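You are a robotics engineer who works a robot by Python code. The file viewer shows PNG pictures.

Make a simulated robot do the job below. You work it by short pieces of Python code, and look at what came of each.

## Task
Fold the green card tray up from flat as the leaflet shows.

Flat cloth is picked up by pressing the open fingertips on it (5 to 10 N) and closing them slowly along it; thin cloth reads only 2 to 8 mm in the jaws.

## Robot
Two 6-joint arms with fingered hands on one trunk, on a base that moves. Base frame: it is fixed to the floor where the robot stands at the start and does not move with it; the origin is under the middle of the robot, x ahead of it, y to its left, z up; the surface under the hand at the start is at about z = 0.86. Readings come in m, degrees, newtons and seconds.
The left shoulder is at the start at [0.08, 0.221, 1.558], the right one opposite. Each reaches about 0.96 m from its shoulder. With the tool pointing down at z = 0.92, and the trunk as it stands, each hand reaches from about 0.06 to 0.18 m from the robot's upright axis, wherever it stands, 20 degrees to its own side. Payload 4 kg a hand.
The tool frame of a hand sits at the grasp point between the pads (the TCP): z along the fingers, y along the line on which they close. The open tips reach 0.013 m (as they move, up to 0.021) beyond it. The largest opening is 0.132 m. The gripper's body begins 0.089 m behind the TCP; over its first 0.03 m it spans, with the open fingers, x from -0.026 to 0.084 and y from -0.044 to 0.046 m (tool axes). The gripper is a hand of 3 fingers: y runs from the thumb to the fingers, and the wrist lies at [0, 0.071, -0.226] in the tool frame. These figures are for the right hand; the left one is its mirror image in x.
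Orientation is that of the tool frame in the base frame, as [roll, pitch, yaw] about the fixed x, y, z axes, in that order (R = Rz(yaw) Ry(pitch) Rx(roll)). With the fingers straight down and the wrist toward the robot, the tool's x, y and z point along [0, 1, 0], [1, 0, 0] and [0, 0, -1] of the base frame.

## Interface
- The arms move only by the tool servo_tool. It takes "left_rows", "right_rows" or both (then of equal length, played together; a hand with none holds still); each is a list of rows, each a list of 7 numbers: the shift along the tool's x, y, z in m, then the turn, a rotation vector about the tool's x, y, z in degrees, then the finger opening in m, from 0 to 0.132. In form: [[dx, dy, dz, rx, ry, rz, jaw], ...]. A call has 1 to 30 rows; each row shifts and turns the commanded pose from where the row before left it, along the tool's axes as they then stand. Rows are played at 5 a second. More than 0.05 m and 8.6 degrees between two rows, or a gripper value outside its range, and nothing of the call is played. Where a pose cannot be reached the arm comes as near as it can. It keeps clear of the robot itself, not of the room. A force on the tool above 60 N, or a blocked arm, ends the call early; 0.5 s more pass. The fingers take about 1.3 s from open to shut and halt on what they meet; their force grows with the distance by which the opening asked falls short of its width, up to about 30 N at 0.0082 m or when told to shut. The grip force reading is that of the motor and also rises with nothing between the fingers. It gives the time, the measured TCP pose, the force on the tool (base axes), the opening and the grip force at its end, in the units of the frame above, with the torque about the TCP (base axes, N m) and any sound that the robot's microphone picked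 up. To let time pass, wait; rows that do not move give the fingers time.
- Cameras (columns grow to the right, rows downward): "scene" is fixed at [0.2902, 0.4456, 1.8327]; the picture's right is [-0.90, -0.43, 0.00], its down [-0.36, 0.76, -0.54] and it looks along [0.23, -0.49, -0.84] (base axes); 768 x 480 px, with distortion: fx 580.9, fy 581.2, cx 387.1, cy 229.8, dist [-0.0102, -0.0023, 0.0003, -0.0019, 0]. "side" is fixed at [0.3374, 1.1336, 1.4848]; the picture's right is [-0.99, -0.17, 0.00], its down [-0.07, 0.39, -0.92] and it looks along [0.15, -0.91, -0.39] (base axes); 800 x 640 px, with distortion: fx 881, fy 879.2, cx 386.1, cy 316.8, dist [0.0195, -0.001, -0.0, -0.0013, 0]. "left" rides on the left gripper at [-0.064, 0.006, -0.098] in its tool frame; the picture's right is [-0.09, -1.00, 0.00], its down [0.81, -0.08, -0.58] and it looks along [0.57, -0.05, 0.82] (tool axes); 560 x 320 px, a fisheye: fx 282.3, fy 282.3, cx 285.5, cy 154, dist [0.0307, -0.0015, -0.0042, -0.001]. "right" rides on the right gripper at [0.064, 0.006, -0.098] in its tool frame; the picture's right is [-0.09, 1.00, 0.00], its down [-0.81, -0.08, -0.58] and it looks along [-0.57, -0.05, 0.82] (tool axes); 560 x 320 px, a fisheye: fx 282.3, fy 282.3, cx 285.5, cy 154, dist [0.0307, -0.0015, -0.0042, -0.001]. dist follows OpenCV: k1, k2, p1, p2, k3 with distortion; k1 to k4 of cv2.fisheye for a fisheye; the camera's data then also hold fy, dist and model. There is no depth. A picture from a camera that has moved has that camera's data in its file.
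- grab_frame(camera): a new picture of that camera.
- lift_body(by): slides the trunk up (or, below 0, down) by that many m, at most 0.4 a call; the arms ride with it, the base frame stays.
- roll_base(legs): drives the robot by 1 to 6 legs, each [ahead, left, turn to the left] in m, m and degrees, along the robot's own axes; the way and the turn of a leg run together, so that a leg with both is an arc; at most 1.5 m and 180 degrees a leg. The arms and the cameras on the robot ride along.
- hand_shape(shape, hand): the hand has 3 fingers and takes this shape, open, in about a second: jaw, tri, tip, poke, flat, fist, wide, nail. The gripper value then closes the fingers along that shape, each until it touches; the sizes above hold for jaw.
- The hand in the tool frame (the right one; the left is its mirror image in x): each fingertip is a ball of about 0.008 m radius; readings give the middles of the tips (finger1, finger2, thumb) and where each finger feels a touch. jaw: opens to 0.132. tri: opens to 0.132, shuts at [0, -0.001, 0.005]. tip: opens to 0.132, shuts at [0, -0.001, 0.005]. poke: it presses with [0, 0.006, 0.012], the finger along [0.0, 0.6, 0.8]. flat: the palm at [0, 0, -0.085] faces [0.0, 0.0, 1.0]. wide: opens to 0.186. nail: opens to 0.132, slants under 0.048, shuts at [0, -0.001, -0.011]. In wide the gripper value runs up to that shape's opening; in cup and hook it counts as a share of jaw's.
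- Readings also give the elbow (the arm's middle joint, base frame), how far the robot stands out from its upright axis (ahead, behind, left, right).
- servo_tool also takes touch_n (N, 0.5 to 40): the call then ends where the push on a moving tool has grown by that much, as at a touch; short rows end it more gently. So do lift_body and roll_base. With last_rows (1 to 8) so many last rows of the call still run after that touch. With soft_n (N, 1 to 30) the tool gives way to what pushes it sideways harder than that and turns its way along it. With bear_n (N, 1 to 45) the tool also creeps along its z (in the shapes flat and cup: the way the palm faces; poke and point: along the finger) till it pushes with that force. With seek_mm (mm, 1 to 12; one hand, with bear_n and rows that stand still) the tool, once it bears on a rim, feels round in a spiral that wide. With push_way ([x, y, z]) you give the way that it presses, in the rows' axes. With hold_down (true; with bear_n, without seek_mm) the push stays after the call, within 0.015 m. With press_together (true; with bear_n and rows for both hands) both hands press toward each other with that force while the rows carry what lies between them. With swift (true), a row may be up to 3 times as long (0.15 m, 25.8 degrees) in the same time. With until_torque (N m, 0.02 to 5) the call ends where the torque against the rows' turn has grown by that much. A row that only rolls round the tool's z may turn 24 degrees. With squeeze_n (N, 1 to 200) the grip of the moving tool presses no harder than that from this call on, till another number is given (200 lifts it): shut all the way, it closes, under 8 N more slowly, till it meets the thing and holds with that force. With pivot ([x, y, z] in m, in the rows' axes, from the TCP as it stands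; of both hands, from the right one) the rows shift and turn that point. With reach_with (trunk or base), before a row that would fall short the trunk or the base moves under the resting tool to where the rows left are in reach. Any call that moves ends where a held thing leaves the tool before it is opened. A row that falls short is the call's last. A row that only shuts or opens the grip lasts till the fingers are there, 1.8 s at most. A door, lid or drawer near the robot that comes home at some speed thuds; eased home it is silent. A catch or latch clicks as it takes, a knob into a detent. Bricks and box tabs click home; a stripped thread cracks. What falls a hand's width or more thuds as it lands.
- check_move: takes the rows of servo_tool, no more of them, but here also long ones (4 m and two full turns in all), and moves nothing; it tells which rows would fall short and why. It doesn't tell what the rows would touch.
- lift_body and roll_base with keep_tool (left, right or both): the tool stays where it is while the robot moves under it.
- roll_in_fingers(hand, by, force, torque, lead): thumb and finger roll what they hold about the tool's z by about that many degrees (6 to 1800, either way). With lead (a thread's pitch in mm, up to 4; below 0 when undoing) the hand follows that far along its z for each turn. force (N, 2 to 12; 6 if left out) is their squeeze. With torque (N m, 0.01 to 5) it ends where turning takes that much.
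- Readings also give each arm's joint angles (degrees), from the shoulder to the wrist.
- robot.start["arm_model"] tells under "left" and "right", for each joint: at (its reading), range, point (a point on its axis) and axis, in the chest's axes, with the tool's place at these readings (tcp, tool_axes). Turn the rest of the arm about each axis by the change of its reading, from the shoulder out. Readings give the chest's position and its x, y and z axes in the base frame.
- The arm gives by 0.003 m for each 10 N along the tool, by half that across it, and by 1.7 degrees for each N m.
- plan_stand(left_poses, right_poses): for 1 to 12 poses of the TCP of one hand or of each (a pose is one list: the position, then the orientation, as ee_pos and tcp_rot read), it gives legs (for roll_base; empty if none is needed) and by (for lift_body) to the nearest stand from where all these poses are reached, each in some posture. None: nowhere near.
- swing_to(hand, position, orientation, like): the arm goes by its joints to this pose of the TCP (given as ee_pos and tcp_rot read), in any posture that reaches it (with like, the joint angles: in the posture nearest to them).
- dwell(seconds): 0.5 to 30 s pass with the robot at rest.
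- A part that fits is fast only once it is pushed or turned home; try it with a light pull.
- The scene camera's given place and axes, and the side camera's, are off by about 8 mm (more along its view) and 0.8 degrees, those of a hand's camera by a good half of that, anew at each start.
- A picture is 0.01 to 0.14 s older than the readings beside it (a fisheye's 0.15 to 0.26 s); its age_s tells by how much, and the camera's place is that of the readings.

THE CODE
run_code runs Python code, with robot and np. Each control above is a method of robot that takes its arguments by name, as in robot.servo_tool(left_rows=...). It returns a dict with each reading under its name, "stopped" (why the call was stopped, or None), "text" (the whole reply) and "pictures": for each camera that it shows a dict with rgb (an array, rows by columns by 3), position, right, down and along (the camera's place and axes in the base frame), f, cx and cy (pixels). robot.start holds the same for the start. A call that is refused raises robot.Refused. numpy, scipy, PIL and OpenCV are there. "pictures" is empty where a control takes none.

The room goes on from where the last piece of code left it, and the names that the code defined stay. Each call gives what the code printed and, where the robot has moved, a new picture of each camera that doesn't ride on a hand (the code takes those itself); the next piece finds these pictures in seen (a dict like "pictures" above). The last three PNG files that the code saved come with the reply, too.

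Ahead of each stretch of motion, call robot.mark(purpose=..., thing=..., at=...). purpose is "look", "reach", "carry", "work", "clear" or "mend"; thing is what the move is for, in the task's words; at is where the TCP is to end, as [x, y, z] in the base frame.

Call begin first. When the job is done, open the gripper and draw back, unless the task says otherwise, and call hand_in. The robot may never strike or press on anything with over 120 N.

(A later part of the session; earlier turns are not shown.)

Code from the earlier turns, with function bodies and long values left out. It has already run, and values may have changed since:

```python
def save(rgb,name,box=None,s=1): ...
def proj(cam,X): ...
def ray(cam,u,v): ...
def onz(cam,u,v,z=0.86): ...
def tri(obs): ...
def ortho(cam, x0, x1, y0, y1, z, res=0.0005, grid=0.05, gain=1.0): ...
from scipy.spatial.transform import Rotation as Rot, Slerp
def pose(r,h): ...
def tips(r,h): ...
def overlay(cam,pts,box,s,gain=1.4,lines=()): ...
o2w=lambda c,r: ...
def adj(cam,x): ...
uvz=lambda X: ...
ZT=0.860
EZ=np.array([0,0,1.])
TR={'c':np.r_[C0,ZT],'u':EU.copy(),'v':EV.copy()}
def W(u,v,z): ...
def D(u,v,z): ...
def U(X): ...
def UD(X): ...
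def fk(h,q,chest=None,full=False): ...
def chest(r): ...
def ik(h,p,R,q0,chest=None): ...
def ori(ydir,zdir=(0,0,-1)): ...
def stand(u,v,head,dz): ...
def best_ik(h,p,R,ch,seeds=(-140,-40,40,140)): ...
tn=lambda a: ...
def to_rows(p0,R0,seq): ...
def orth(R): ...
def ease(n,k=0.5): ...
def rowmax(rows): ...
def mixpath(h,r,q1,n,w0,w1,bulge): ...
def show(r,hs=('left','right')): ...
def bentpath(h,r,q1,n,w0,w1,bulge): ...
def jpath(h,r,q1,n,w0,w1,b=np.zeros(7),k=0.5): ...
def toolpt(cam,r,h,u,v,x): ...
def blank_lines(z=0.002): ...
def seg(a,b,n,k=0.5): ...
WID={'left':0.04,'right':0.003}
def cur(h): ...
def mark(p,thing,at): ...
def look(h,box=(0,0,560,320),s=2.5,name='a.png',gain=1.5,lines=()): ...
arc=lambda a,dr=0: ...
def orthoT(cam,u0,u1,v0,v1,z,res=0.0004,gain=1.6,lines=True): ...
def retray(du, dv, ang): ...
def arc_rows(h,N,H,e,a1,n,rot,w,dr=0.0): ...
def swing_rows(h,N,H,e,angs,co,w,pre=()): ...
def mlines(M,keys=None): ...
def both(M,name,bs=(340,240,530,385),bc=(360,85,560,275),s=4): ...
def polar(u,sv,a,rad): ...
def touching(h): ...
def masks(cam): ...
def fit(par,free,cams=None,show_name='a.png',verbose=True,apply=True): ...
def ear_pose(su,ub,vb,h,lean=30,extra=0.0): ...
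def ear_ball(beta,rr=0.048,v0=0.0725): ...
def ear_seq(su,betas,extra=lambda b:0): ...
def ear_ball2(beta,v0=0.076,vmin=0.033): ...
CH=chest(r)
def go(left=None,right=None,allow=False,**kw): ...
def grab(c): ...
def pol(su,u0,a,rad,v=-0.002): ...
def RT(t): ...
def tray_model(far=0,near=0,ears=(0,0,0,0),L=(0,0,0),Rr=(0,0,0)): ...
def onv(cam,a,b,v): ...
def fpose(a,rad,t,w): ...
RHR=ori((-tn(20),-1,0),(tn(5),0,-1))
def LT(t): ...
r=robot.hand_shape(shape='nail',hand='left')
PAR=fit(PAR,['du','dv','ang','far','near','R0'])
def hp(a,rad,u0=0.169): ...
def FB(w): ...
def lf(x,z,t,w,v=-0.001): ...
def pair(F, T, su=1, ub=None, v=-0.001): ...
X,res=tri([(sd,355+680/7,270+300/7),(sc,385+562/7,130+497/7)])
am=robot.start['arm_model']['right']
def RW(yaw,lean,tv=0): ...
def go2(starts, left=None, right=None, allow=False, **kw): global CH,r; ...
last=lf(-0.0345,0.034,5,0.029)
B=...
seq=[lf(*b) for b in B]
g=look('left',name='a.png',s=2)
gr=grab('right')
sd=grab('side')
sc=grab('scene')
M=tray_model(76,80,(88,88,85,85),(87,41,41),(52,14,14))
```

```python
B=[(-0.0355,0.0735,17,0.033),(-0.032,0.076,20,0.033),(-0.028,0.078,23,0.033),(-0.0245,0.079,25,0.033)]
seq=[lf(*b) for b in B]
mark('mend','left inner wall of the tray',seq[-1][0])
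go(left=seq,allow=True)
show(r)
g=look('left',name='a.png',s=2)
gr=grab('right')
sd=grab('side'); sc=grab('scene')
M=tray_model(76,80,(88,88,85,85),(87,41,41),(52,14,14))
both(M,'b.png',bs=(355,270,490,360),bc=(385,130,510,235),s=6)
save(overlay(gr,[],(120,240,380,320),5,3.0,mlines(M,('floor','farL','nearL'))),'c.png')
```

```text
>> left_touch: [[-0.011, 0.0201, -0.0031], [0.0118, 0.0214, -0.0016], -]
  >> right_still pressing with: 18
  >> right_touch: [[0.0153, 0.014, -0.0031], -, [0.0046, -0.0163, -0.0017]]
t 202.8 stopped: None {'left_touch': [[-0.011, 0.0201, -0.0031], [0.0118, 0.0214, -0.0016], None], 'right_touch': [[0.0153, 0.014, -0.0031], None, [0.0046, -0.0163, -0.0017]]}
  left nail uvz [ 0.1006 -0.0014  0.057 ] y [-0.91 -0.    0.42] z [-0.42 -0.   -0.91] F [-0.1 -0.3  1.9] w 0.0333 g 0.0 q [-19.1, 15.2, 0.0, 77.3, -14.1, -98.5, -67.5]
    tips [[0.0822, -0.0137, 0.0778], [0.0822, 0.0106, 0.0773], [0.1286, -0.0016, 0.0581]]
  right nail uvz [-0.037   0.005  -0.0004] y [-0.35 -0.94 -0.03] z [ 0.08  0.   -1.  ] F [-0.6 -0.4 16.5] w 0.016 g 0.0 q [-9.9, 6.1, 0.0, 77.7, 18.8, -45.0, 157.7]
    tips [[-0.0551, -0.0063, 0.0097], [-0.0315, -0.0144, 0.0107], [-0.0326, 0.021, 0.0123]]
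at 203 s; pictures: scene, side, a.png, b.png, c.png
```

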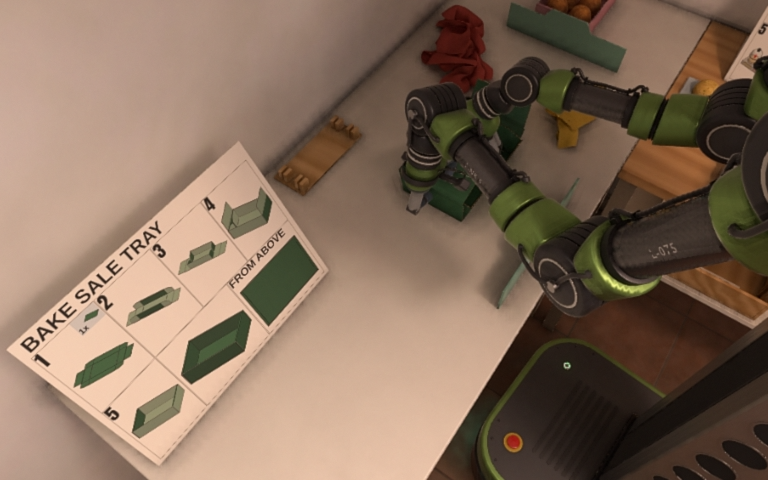

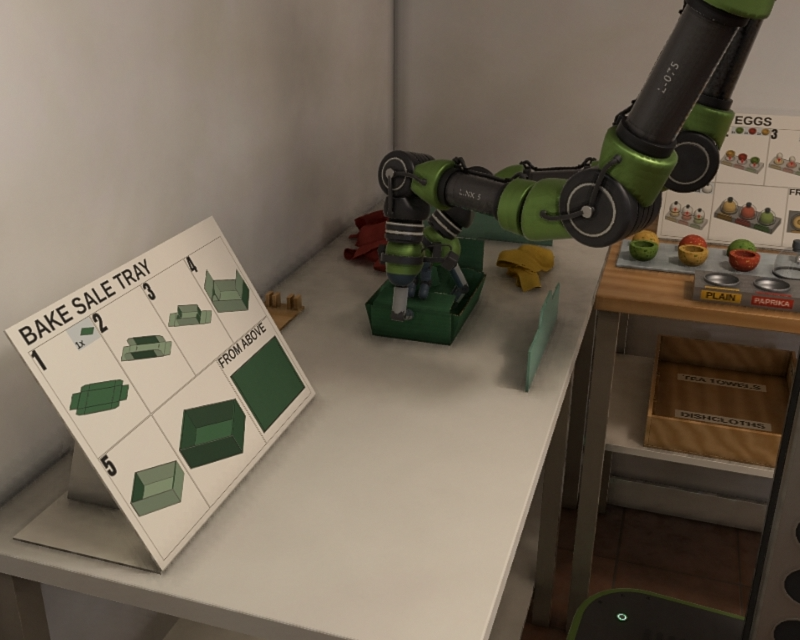

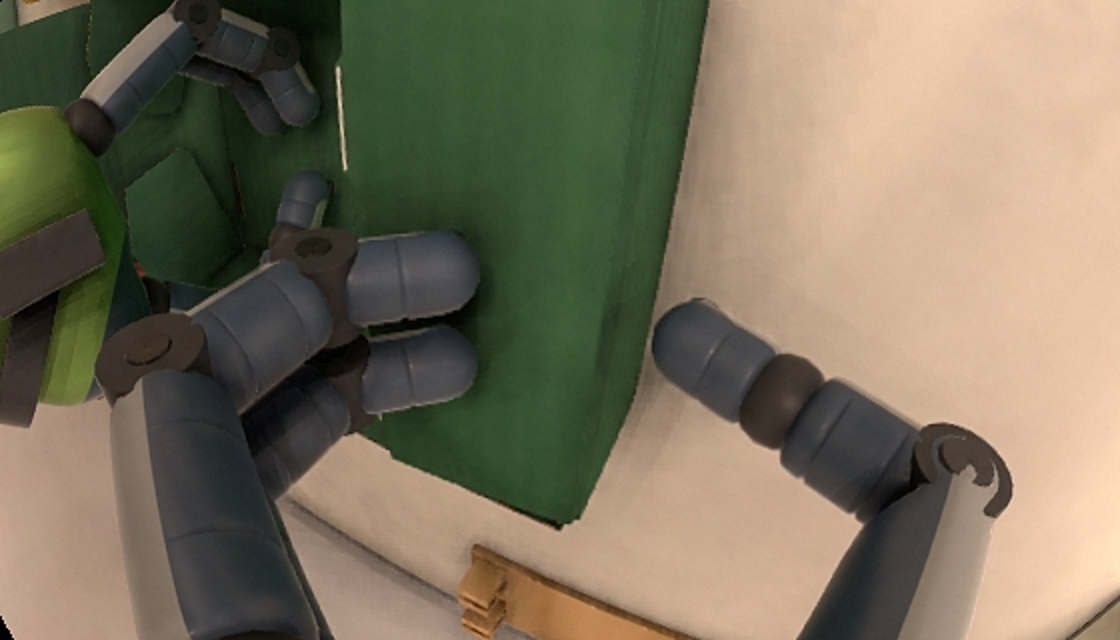

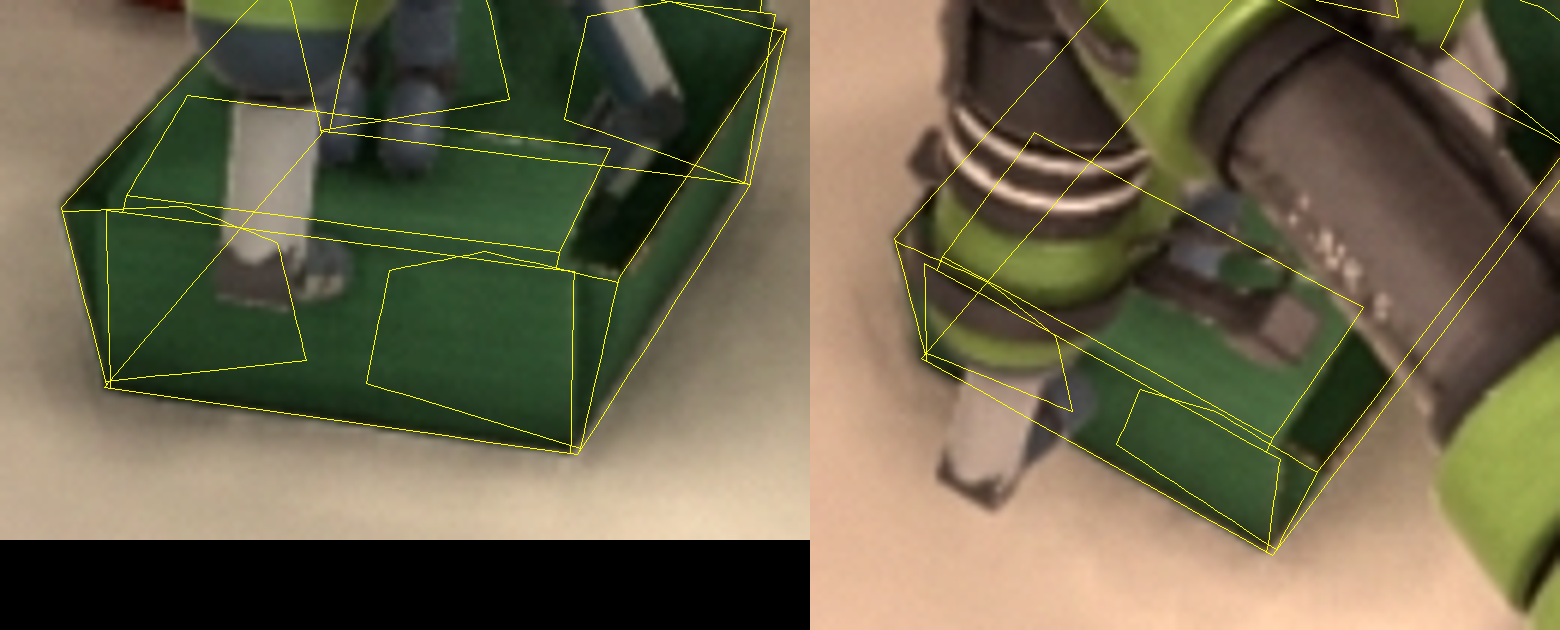

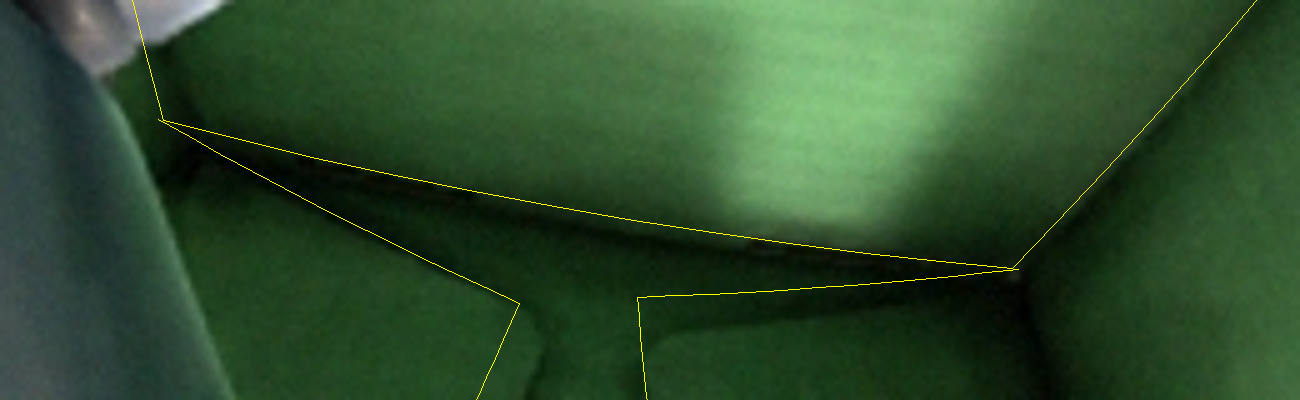

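```python
def RW(yaw,lean):
    a,b=np.radians(yaw),np.radians(lean)
    y=-np.sin(a)*TR['u']-np.cos(a)*TR['v']; z=-np.cos(b)*EZ+np.sin(b)*(np.cos(a)*TR['u']-np.sin(a)*TR['v'])
    return np.column_stack([np.cross(y,z),y,z])
for yaw in (4,6,8,10):
    for lean in (15,20,25):
        print(yaw,lean,[ (np.round(best_ik('right',W(-0.01,0,z),RW(yaw,lean),CH,seeds=(150,))[0])[[4,5,6]].tolist(),best_ik('right',W(-0.01,0,z),RW(yaw,lean),CH,seeds=(150,))[1]) for z in (0.045,0.085)])
print(PAR)
save(overlay(g,[],(230,80,380,280),4,2.0,[]),'a.png')
```

```text
4 15 [([23.0, -50.0, 172.0], np.float64(0.106)), ([23.0, -56.0, 172.0], np.float64(0.142))]
4 20 [([27.0, -50.0, 172.0], np.float64(0.069)), ([28.0, -56.0, 172.0], np.float64(0.111))]
4 25 [([31.0, -50.0, 172.0], np.float64(0.032)), ([32.0, -56.0, 172.0], np.float64(0.079))]
6 15 [([22.0, -51.0, 172.0], np.float64(0.078)), ([23.0, -57.0, 172.0], np.float64(0.112))]
6 20 [([26.0, -51.0, 172.0], np.float64(0.042)), ([27.0, -57.0, 172.0], np.float64(0.082))]
6 25 [([30.0, -51.0, 172.0], np.float64(0.005)), ([31.0, -57.0, 172.0], np.float64(0.052))]
8 15 [([21.0, -51.0, 172.0], np.float64(0.048)), ([22.0, -58.0, 172.0], np.float64(0.082))]
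8 20 [([25.0, -52.0, 172.0], np.float64(0.013)), ([26.0, -58.0, 172.0], np.float64(0.053))]
8 25 [([31.0, -52.0, 170.0], np.float64(0.0)), ([31.0, -58.0, 172.0], np.float64(0.024))]
10 15 [([21.0, -52.0, 172.0], np.float64(0.019)), ([21.0, -58.0, 172.0], np.float64(0.052))]
10 20 [([26.0, -53.0, 171.0], np.float64(0.0)), ([26.0, -59.0, 172.0], np.float64(0.024))]
10 25 [([33.0, -53.0, 167.0], np.float64(0.0)), ([30.0, -59.0, 172.0], np.float64(0.0))]
{'du': 0, 'dv': 0, 'ang': 0, 'far': np.float64(75.63065599736187), 'near': np.float64(81.13936159078136), 'e0': 81, 'e1': 81, 'e2': 85, 'e3': 85, 'L0': 0, 'L1': 0, 'L2': 0, 'R0': np.float64(51.64444084035593), 'R1': 14, 'R2': 14}
at 203 s; pictures: a.png
```

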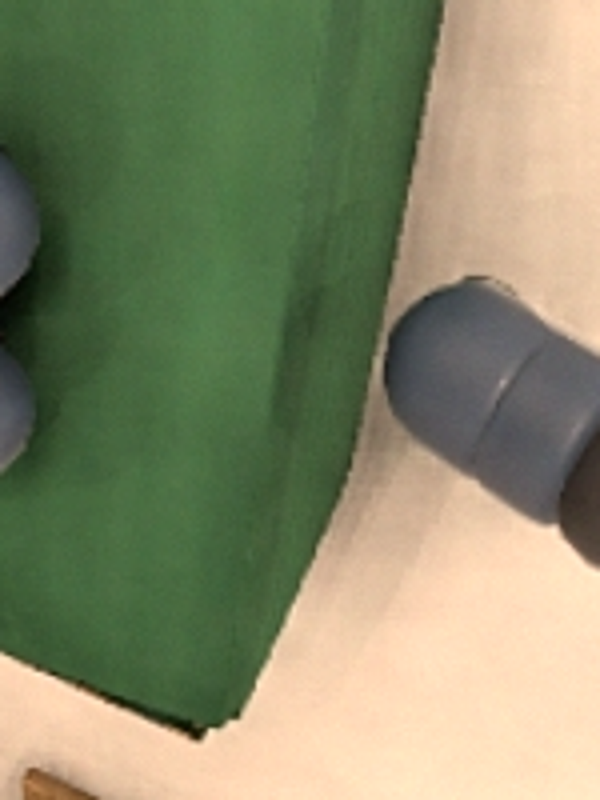

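```python
p,R=pose(r,'right'); st=(p+0.006*R[:,2],R,0.016)
tgt=(W(-0.012,0.002,0.086),RW(14,20),0.10)
mid=[(p+EZ*0.002,R,0.016),(p+EZ*0.014,R,0.016)]
n=6; rest=[]
for i,t in enumerate((0.2,0.45,0.68,0.86,0.96,1.0)):
    rv=Rot.from_matrix(R.T@tgt[1]).as_rotvec()
    rest.append((mid[-1][0]+(tgt[0]-mid[-1][0])*t, R@Rot.from_rotvec(rv*t).as_matrix(), [0.016,0.022,0.035,0.055,0.075,0.095][i]))
seq=mid+rest
print(rowmax(to_rows(*st[:2],seq)))
mark('mend','long walls of the tray',tgt[0])
go2({'right':st},right=seq)
r=robot.hand_shape(shape='wide',hand='right'); WID['right']=0.186; CH=chest(r)
show(r); print(r['right_fingertips'])
gr=look('right',name='a.png',s=2,gain=1.8,lines=mlines(tray_model(76,80,(88,88,85,85),(87,41,41),(52,14,14)),('floor','far','near')))
sd=grab('side'); sc=grab('scene')
both(tray_model(76,80,(88,88,85,85),(87,41,41),(52,14,14)),'b.png')
```

```text
(np.float64(0.0192), np.float64(4.22))
  >> left_touch: [-, [0.0127, 0.0208, -0.0031], -]
t 206.0 stopped: None {'left_touch': [None, [0.0117, 0.0191, -0.0029], None]}
  left nail uvz [ 0.1005 -0.001   0.0558] y [-0.91  0.    0.42] z [-0.42  0.   -0.91] F [0.3 0.2 1.5] w 0.0332 g 0.1 q [-19.1, 15.0, 0.0, 77.6, -14.2, -98.6, -67.4]
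    tips [[0.082, -0.0133, 0.0766], [0.0829, 0.0104, 0.0753], [0.1285, -0.0013, 0.0569]]
  right wide uvz [-0.0113 -0.0006  0.0855] y [-0.24 -0.97  0.  ] z [ 0.33 -0.09 -0.94] F [-0.6 -0.1  0.7] w 0.1817 g 0.0 q [-6.3, 6.6, 0.0, 89.7, 27.1, -61.0, 169.0]
    tips [[-0.05, -0.0925, 0.0922], [-0.0279, -0.0984, 0.1011], [0.0092, 0.0979, 0.0971]]
[[0.012, 0.0986, -0.0112], [-0.0126, 0.0989, -0.0116], [-0.0002, -0.1005, -0.0126]]
at 206 s; pictures: scene, side, a.png, b.png
```

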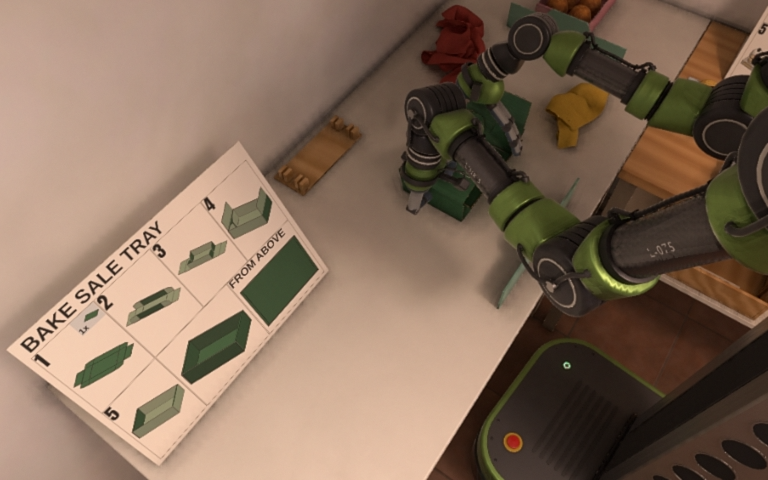

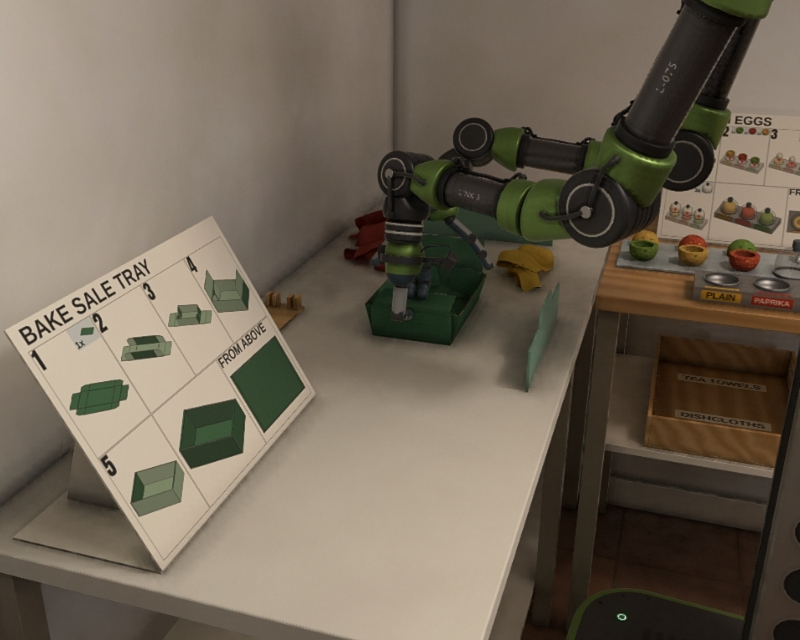

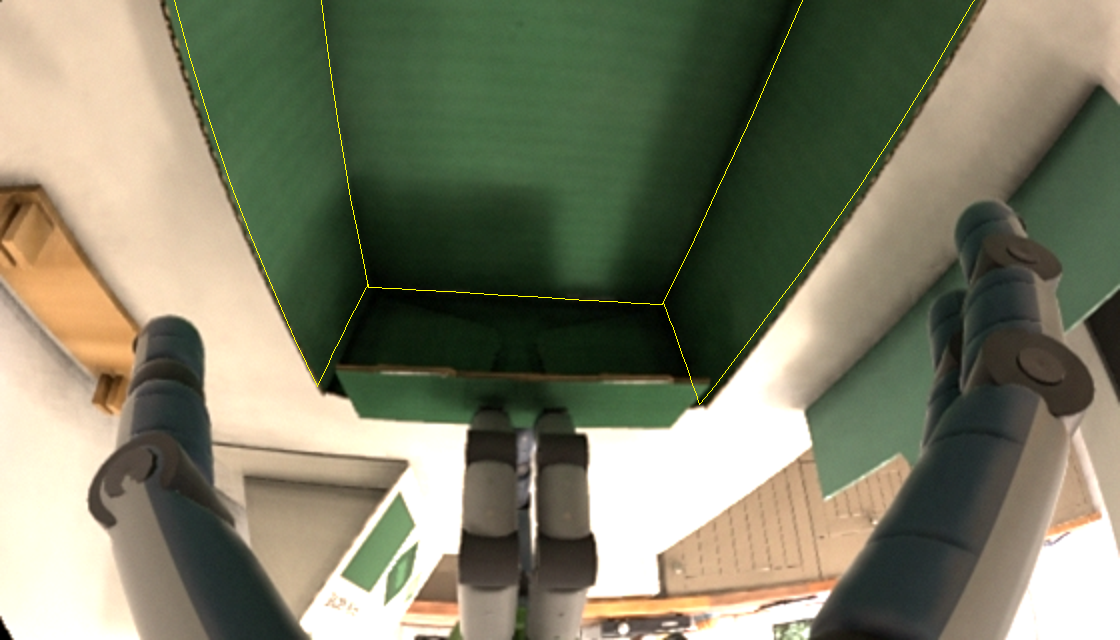

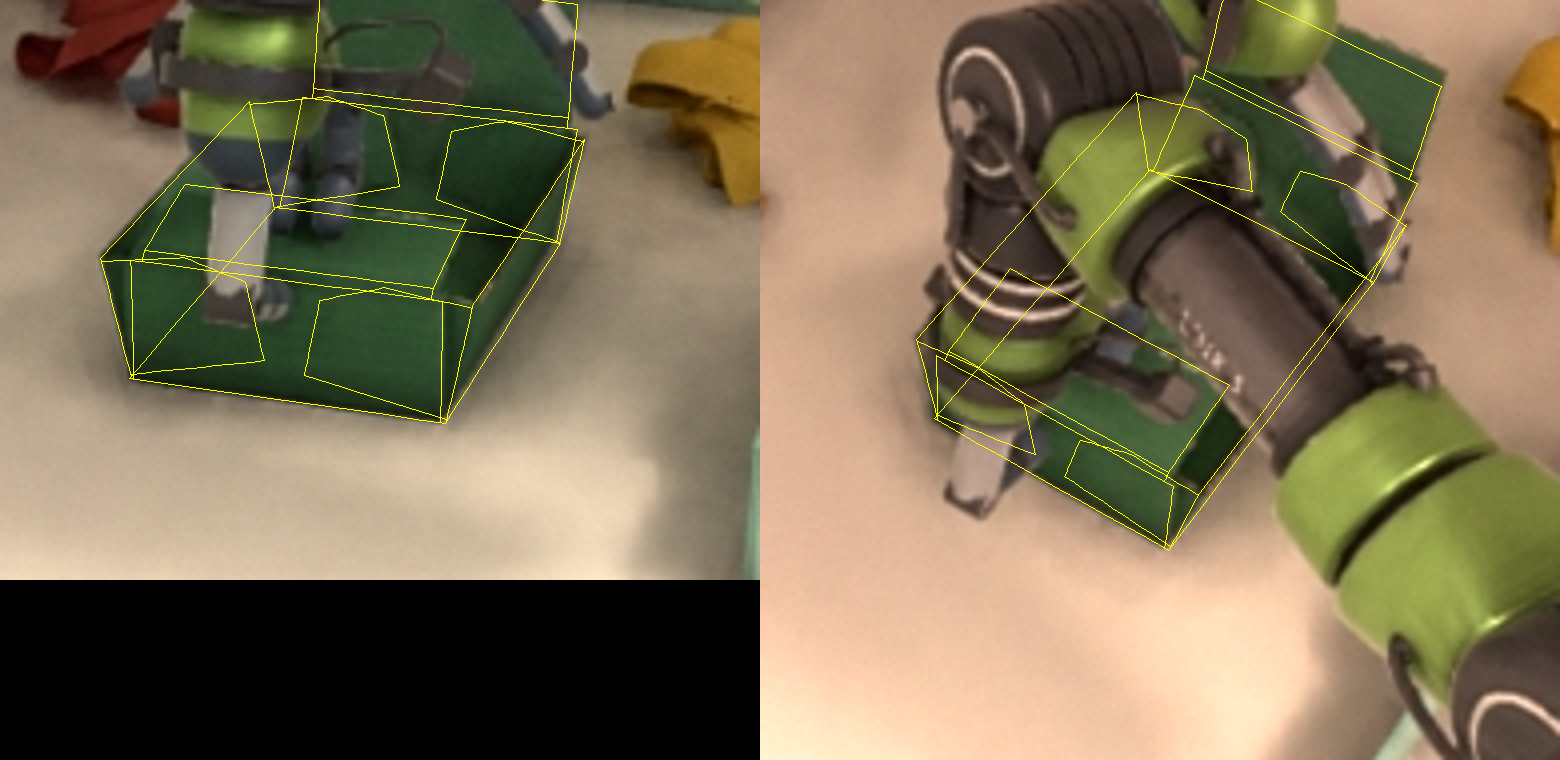

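```python
def zt(w): return -0.085+np.sqrt(0.101**2-(min(w,0.182)/2+0.0085-0.03)**2)
def rw(z,w,yaw,lean=21,u=-0.014,v=0.0):
    R=RW(yaw,lean); return (W(u,v,z)-R[:,2]*zt(w),R,w)
seq=[rw(0.092,0.186,13.6,20.2),rw(0.081,0.186,13,20.5),rw(0.067,0.186,12.2),rw(0.056,0.186,11.5),rw(0.049,0.178,11.3),rw(0.046,0.169,11.3),rw(0.045,0.160,11.3),rw(0.045,0.153,11.3)]
mark('mend','long walls of the tray',seq[-1][0])
go(right=seq,squeeze_n=5,allow=True)
show(r); print(r['right_fingertips'])
M=tray_model(89,89,(88,88,85,85),(87,41,41),(52,14,14))
gr=look('right',name='a.png',s=2,gain=1.8,lines=mlines(M,('floor','far','near')))
sd=grab('side'); sc=grab('scene')
both(M,'b.png')
```

```text
>> left_touch: [[-0.0109, 0.0206, -0.0025], [0.0124, 0.0205, -0.003], -]
  >> right_touch: [[0.014, 0.0809, -0.0209], -, [-0.0008, -0.0772, -0.0161]]
  >> stopped in row 8 (right hand): the held thing left the tool; the commanded pose is now the measured one
t 208.1 stopped: stopped in row 8 (right hand): the held thing left the tool; the commanded pose is now the measured one {'left_touch': [[-0.0109, 0.0206, -0.0025], [0.0124, 0.0205, -0.003], None], 'right_touch': [[0.014, 0.0809, -0.0209], None, [-0.0008, -0.0772, -0.0161]]}
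  left nail uvz [ 0.1004 -0.001   0.0558] y [-0.91  0.    0.42] z [-0.42  0.   -0.91] F [-1.2 -0.2  1.8] w 0.0332 g 0.0 q [-19.1, 15.0, 0.0, 77.6, -14.2, -98.6, -67.5]
    tips [[0.084, -0.0128, 0.0758], [0.0829, 0.0103, 0.0753], [0.1285, -0.0014, 0.0569]]
  right wide uvz [-0.0146  0.0004  0.0429] y [-0.2  -0.98  0.  ] z [ 0.35 -0.08 -0.93] F [-0.4 -0.7  0.9] w 0.1691 g 5.5 q [-6.0, 6.6, 0.0, 82.4, 28.7, -53.5, 167.5]
    tips [[-0.047, -0.0882, 0.0451], [-0.0249, -0.0908, 0.0536], [0.0013, 0.0902, 0.0478]]
[[0.0123, 0.0933, -0.0068], [-0.0115, 0.0914, -0.0067], [0.0005, -0.0911, -0.0058]]
at 209 s; pictures: scene, side, a.png, b.png
```

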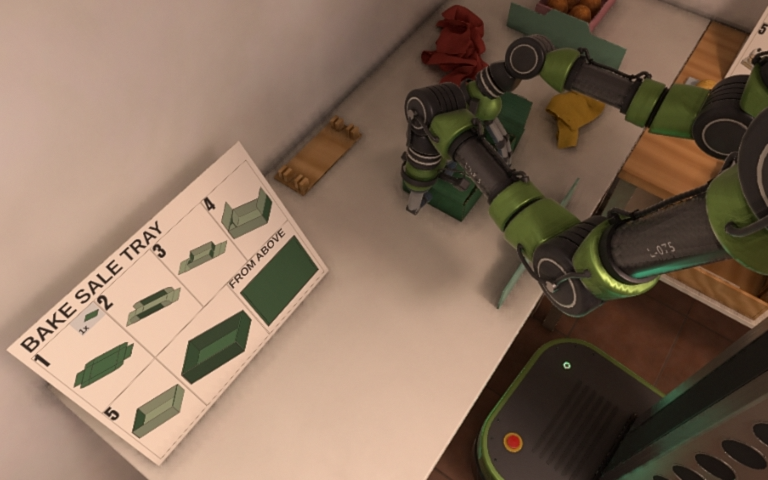

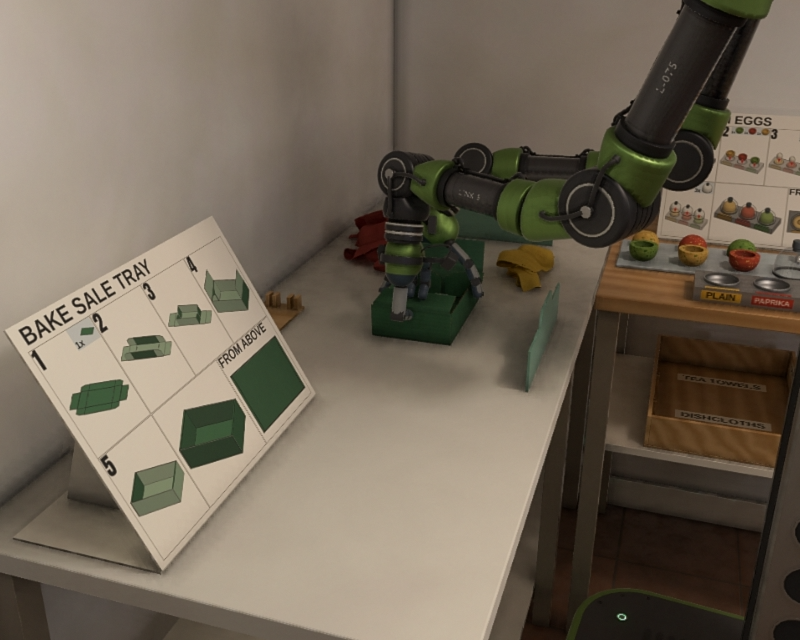

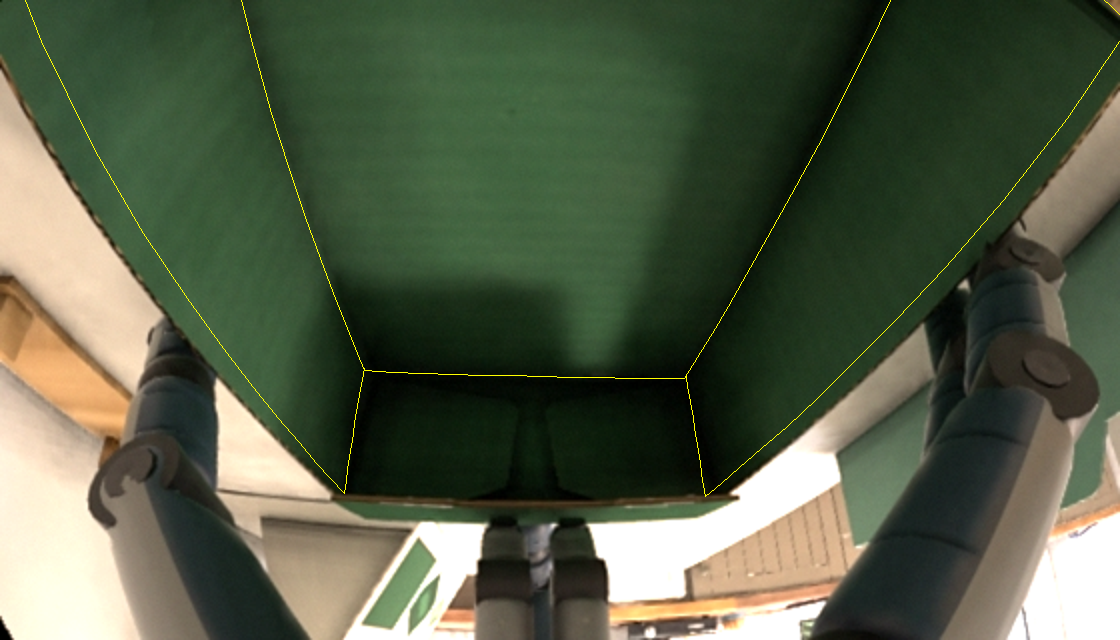

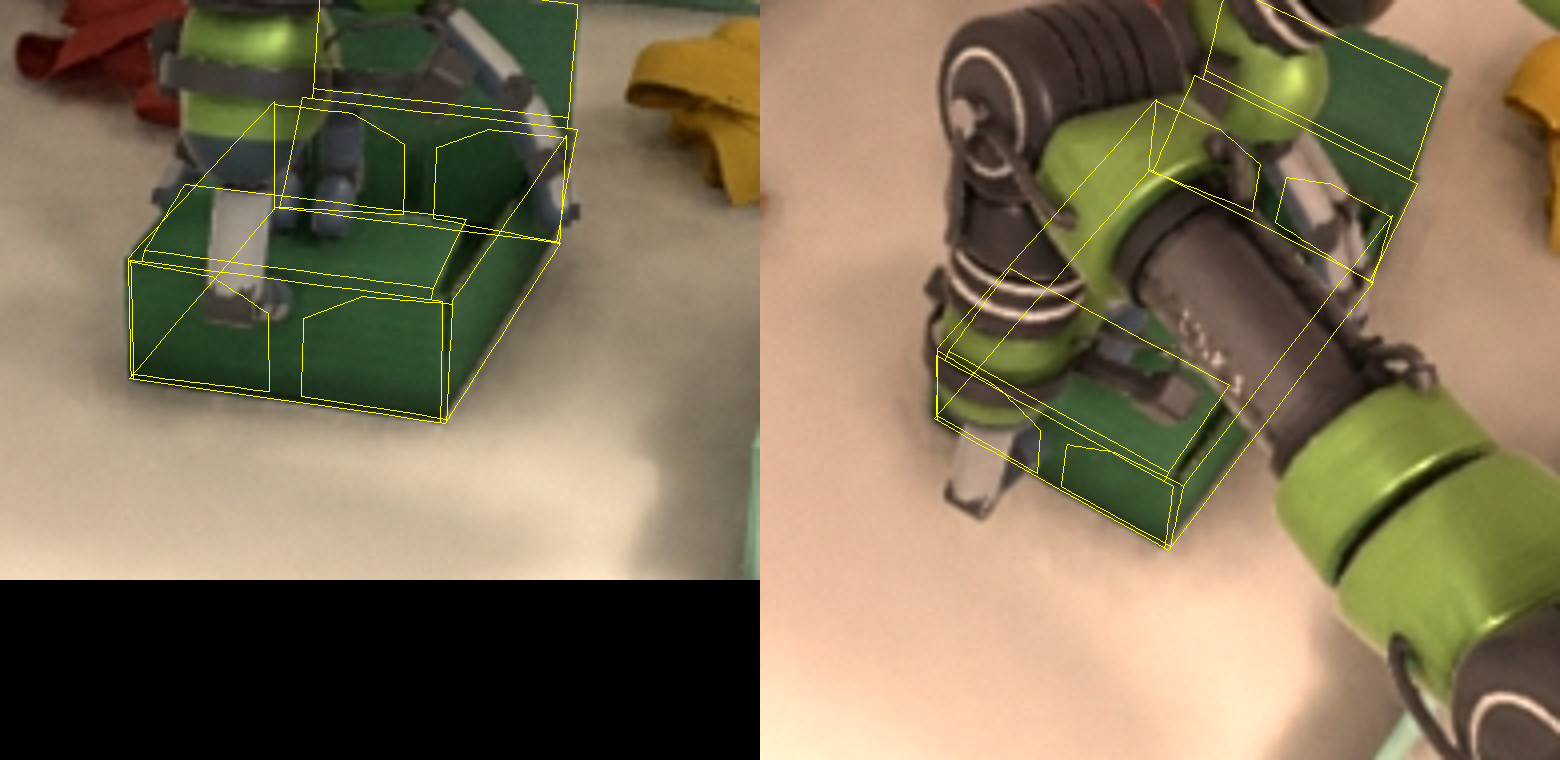

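```python
for nm,px in (('far',(60,165)),('far',(240,400)),('near',(1060,170)),('near',(820,410))):
    X=U(onz(gr,px[0]/2,px[1]/2,ZT+0.056)); print(nm,X, 90-np.degrees(np.arcsin((abs(X[1])-0.071)/0.055)))
M=tray_model(87,87,(88,88,85,85),(87,41,41),(52,14,14))
a=overlay(gr,[],(150,170,390,280),5,3.0,mlines(M,('floor','farL','nearL'))); b=overlay(gr,[],(150,170,390,280),5,3.5,[])
save(np.vstack([a,b]),'a.png')
g=look('left',name='b.png',s=2)
```

```text
far [-0.0624  0.0805  0.056 ] 80.08885758479096
far [0.0197 0.0788 0.056 ] 81.8974418042659
near [-0.0742 -0.0802  0.056 ] 80.36642459224902
near [ 0.0195 -0.0782  0.056 ] 82.51855290442073
at 209 s; pictures: a.png, b.png
```

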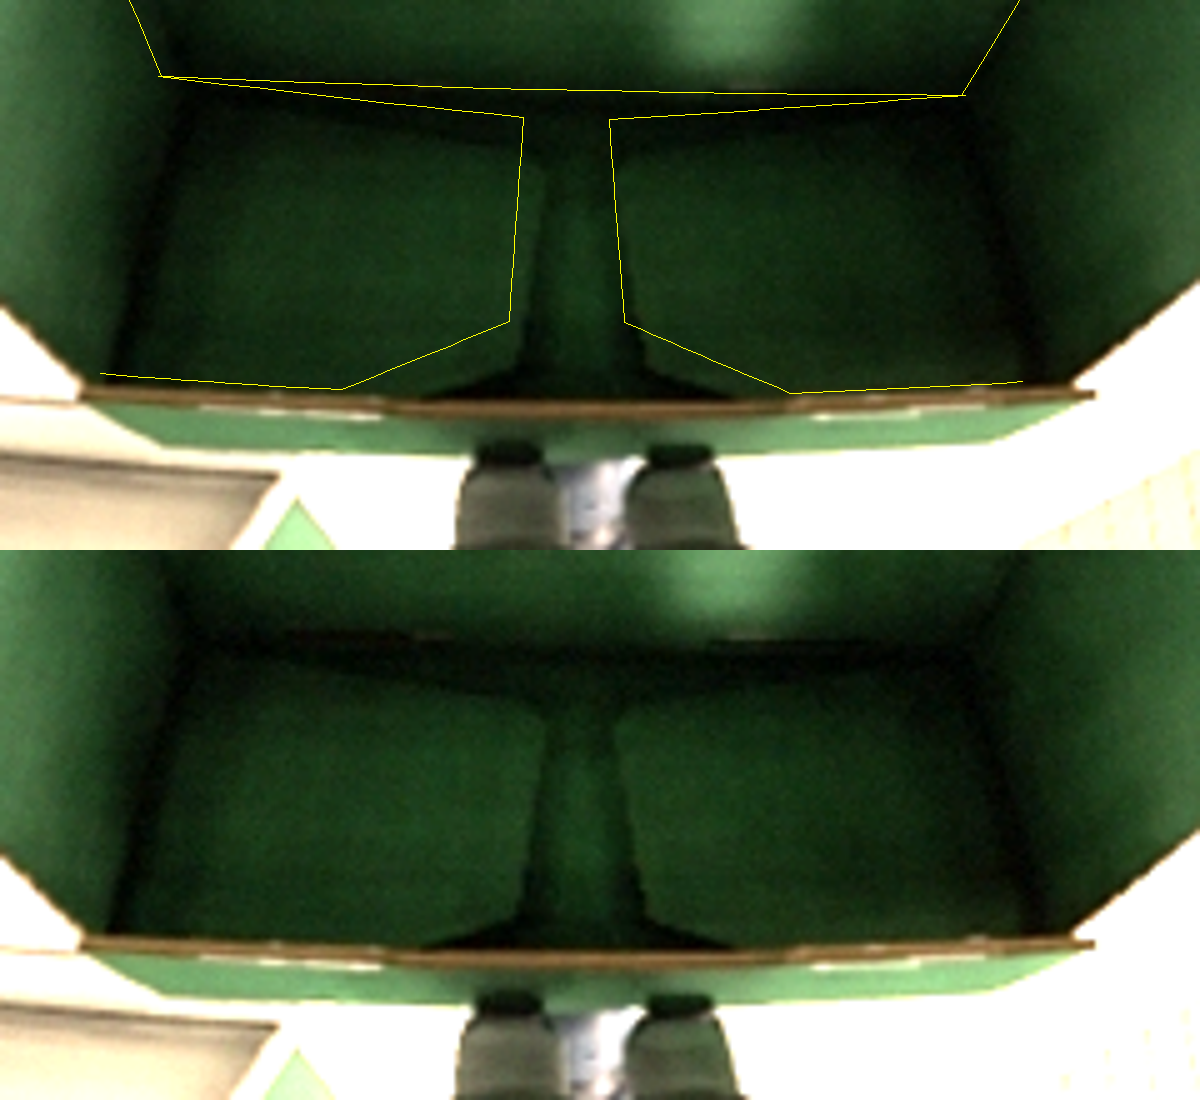

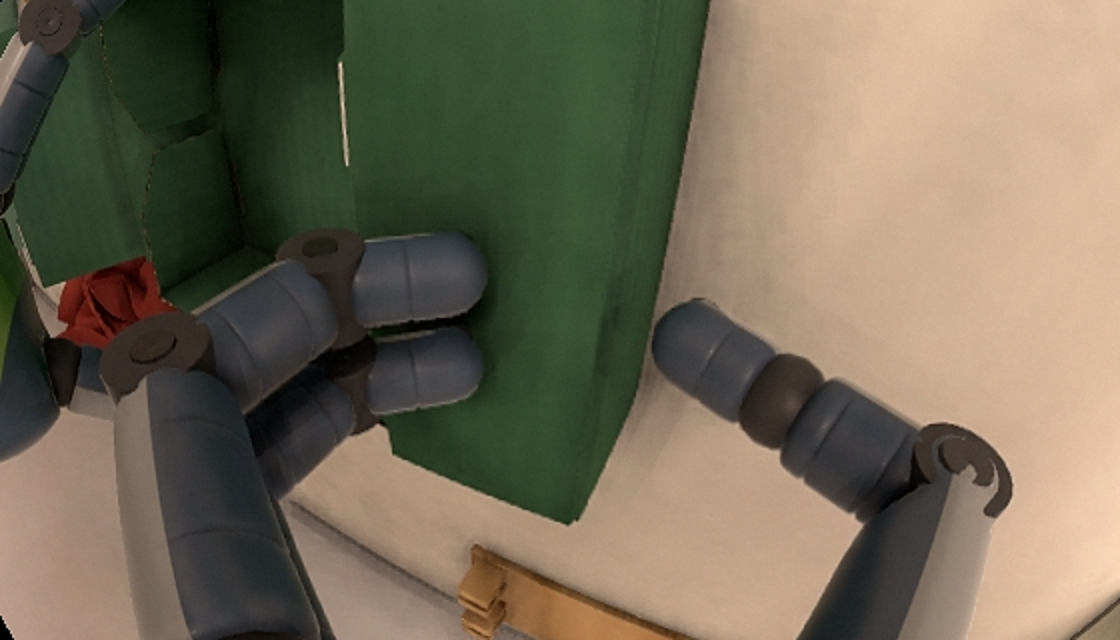

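```python
print('edge',onv(g,393/2,453/2,0.063),'outer top',onv(g,580/2,517/2,0.068),'root',onv(g,560/2,520/2,0.063),'base',U(onz(g,637/2,392/2,ZT+0.001)))
X,res=tri([(g,393/2,453/2),(gr,333/2,497/2)]); print('edge far',U(X),res)
p,R=pose(r,'right'); print([U(p+R@np.array(t)) for t in r['right_touch'] if t])
p,R=pose(r,'left'); print([U(p+R@np.array(t)) for t in r['left_touch'] if t])
X,res=tri([(sd,340+466/4,240+219/4),(gr,738/2,496/2)]); print('edge near',U(X),res)
```

```text
edge [0.058  0.063  0.0703] outer top [0.114  0.068  0.0593] root [0.1105 0.063  0.0661] base [0.1103 0.0688 0.001 ]
edge far [0.0586 0.0616 0.0703] [array([ 0.5, -1.2]), array([-0.7,  1. ])]
[array([-0.051 , -0.0746,  0.0576]), array([-0.0039,  0.0771,  0.058 ])]
[array([ 0.0828, -0.0119,  0.0667]), array([0.0831, 0.0114, 0.0671])]
edge near [ 0.0511 -0.0632  0.0709] [array([-0.3,  0.1]), array([0.9, 0.1])]
at 209 s; pictures: none, as the robot has not moved
```

```python
P2=[((-0.0255,0.0755),24.5,0.033),((-0.0272,0.072),23.5,0.033),((-0.0285,0.0672),22,0.033),((-0.0293,0.0625),20,0.033),((-0.0295,0.0578),18,0.0295),((-0.0294,0.053),15.5,0.0295),((-0.0292,0.0484),13,0.0262)]
seq=[lf(*F,t,w) for F,t,w in P2]
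p,R=pose(r,'right')
rs=[(p+EZ*0.0012,R,0.165),(p+EZ*0.0025,R,0.161)]; rs+=[rs[-1]]*(len(seq)-2)
mark('work','left inner wall of the tray',seq[-1][0])
go(left=seq,right=rs,touch_n=8,squeeze_n=8,allow=True)
show(r); print(r['right_fingertips'])
M=tray_model(89,89,(88,88,85,85),(88,68,68),(52,14,14))
gr=look('right',name='a.png',s=2,gain=2.2,lines=mlines(M,('floor','far','near','Li')))
g=look('left',name='c.png',s=2)
sd=grab('side'); sc=grab('scene')
both(M,'b.png')
```

```text
>> left_touch: [[-0.0142, 0.015, -0.004], -, [0.0003, -0.0115, -0.0125]]
  >> right_touch: [[0.0139, 0.075, -0.0212], -, -]
t 212.1 stopped: None {'left_touch': [[-0.0142, 0.015, -0.004], None, [0.0003, -0.0115, -0.0125]], 'right_touch': [[0.0139, 0.075, -0.0212], None, None]}
  left nail uvz [ 0.0956 -0.0016  0.0332] y [-0.98  0.    0.22] z [-0.22 -0.   -0.98] F [-0.8  0.2  2.3] w 0.0264 g 2.2 q [-24.7, 19.4, 0.0, 67.7, -23.7, -100.4, -62.1]
    tips [[0.0774, -0.0129, 0.0494], [0.0785, 0.011, 0.0485], [0.1173, -0.001, 0.0423]]
  right wide uvz [-0.0142  0.      0.0436] y [-0.2  -0.98  0.  ] z [ 0.35 -0.08 -0.93] F [0.7 0.4 1.3] w 0.1592 g 0.0 q [-6.0, 6.6, 0.0, 82.6, 28.5, -53.8, 167.7]
    tips [[-0.0435, -0.0831, 0.0423], [-0.0216, -0.0865, 0.0499], [0.0018, 0.0851, 0.0461]]
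[[0.0118, 0.0873, -0.0027], [-0.0116, 0.0863, -0.0018], [0.0003, -0.0865, -0.0032]]
at 212 s; pictures: scene, side, a.png, c.png, b.png
```

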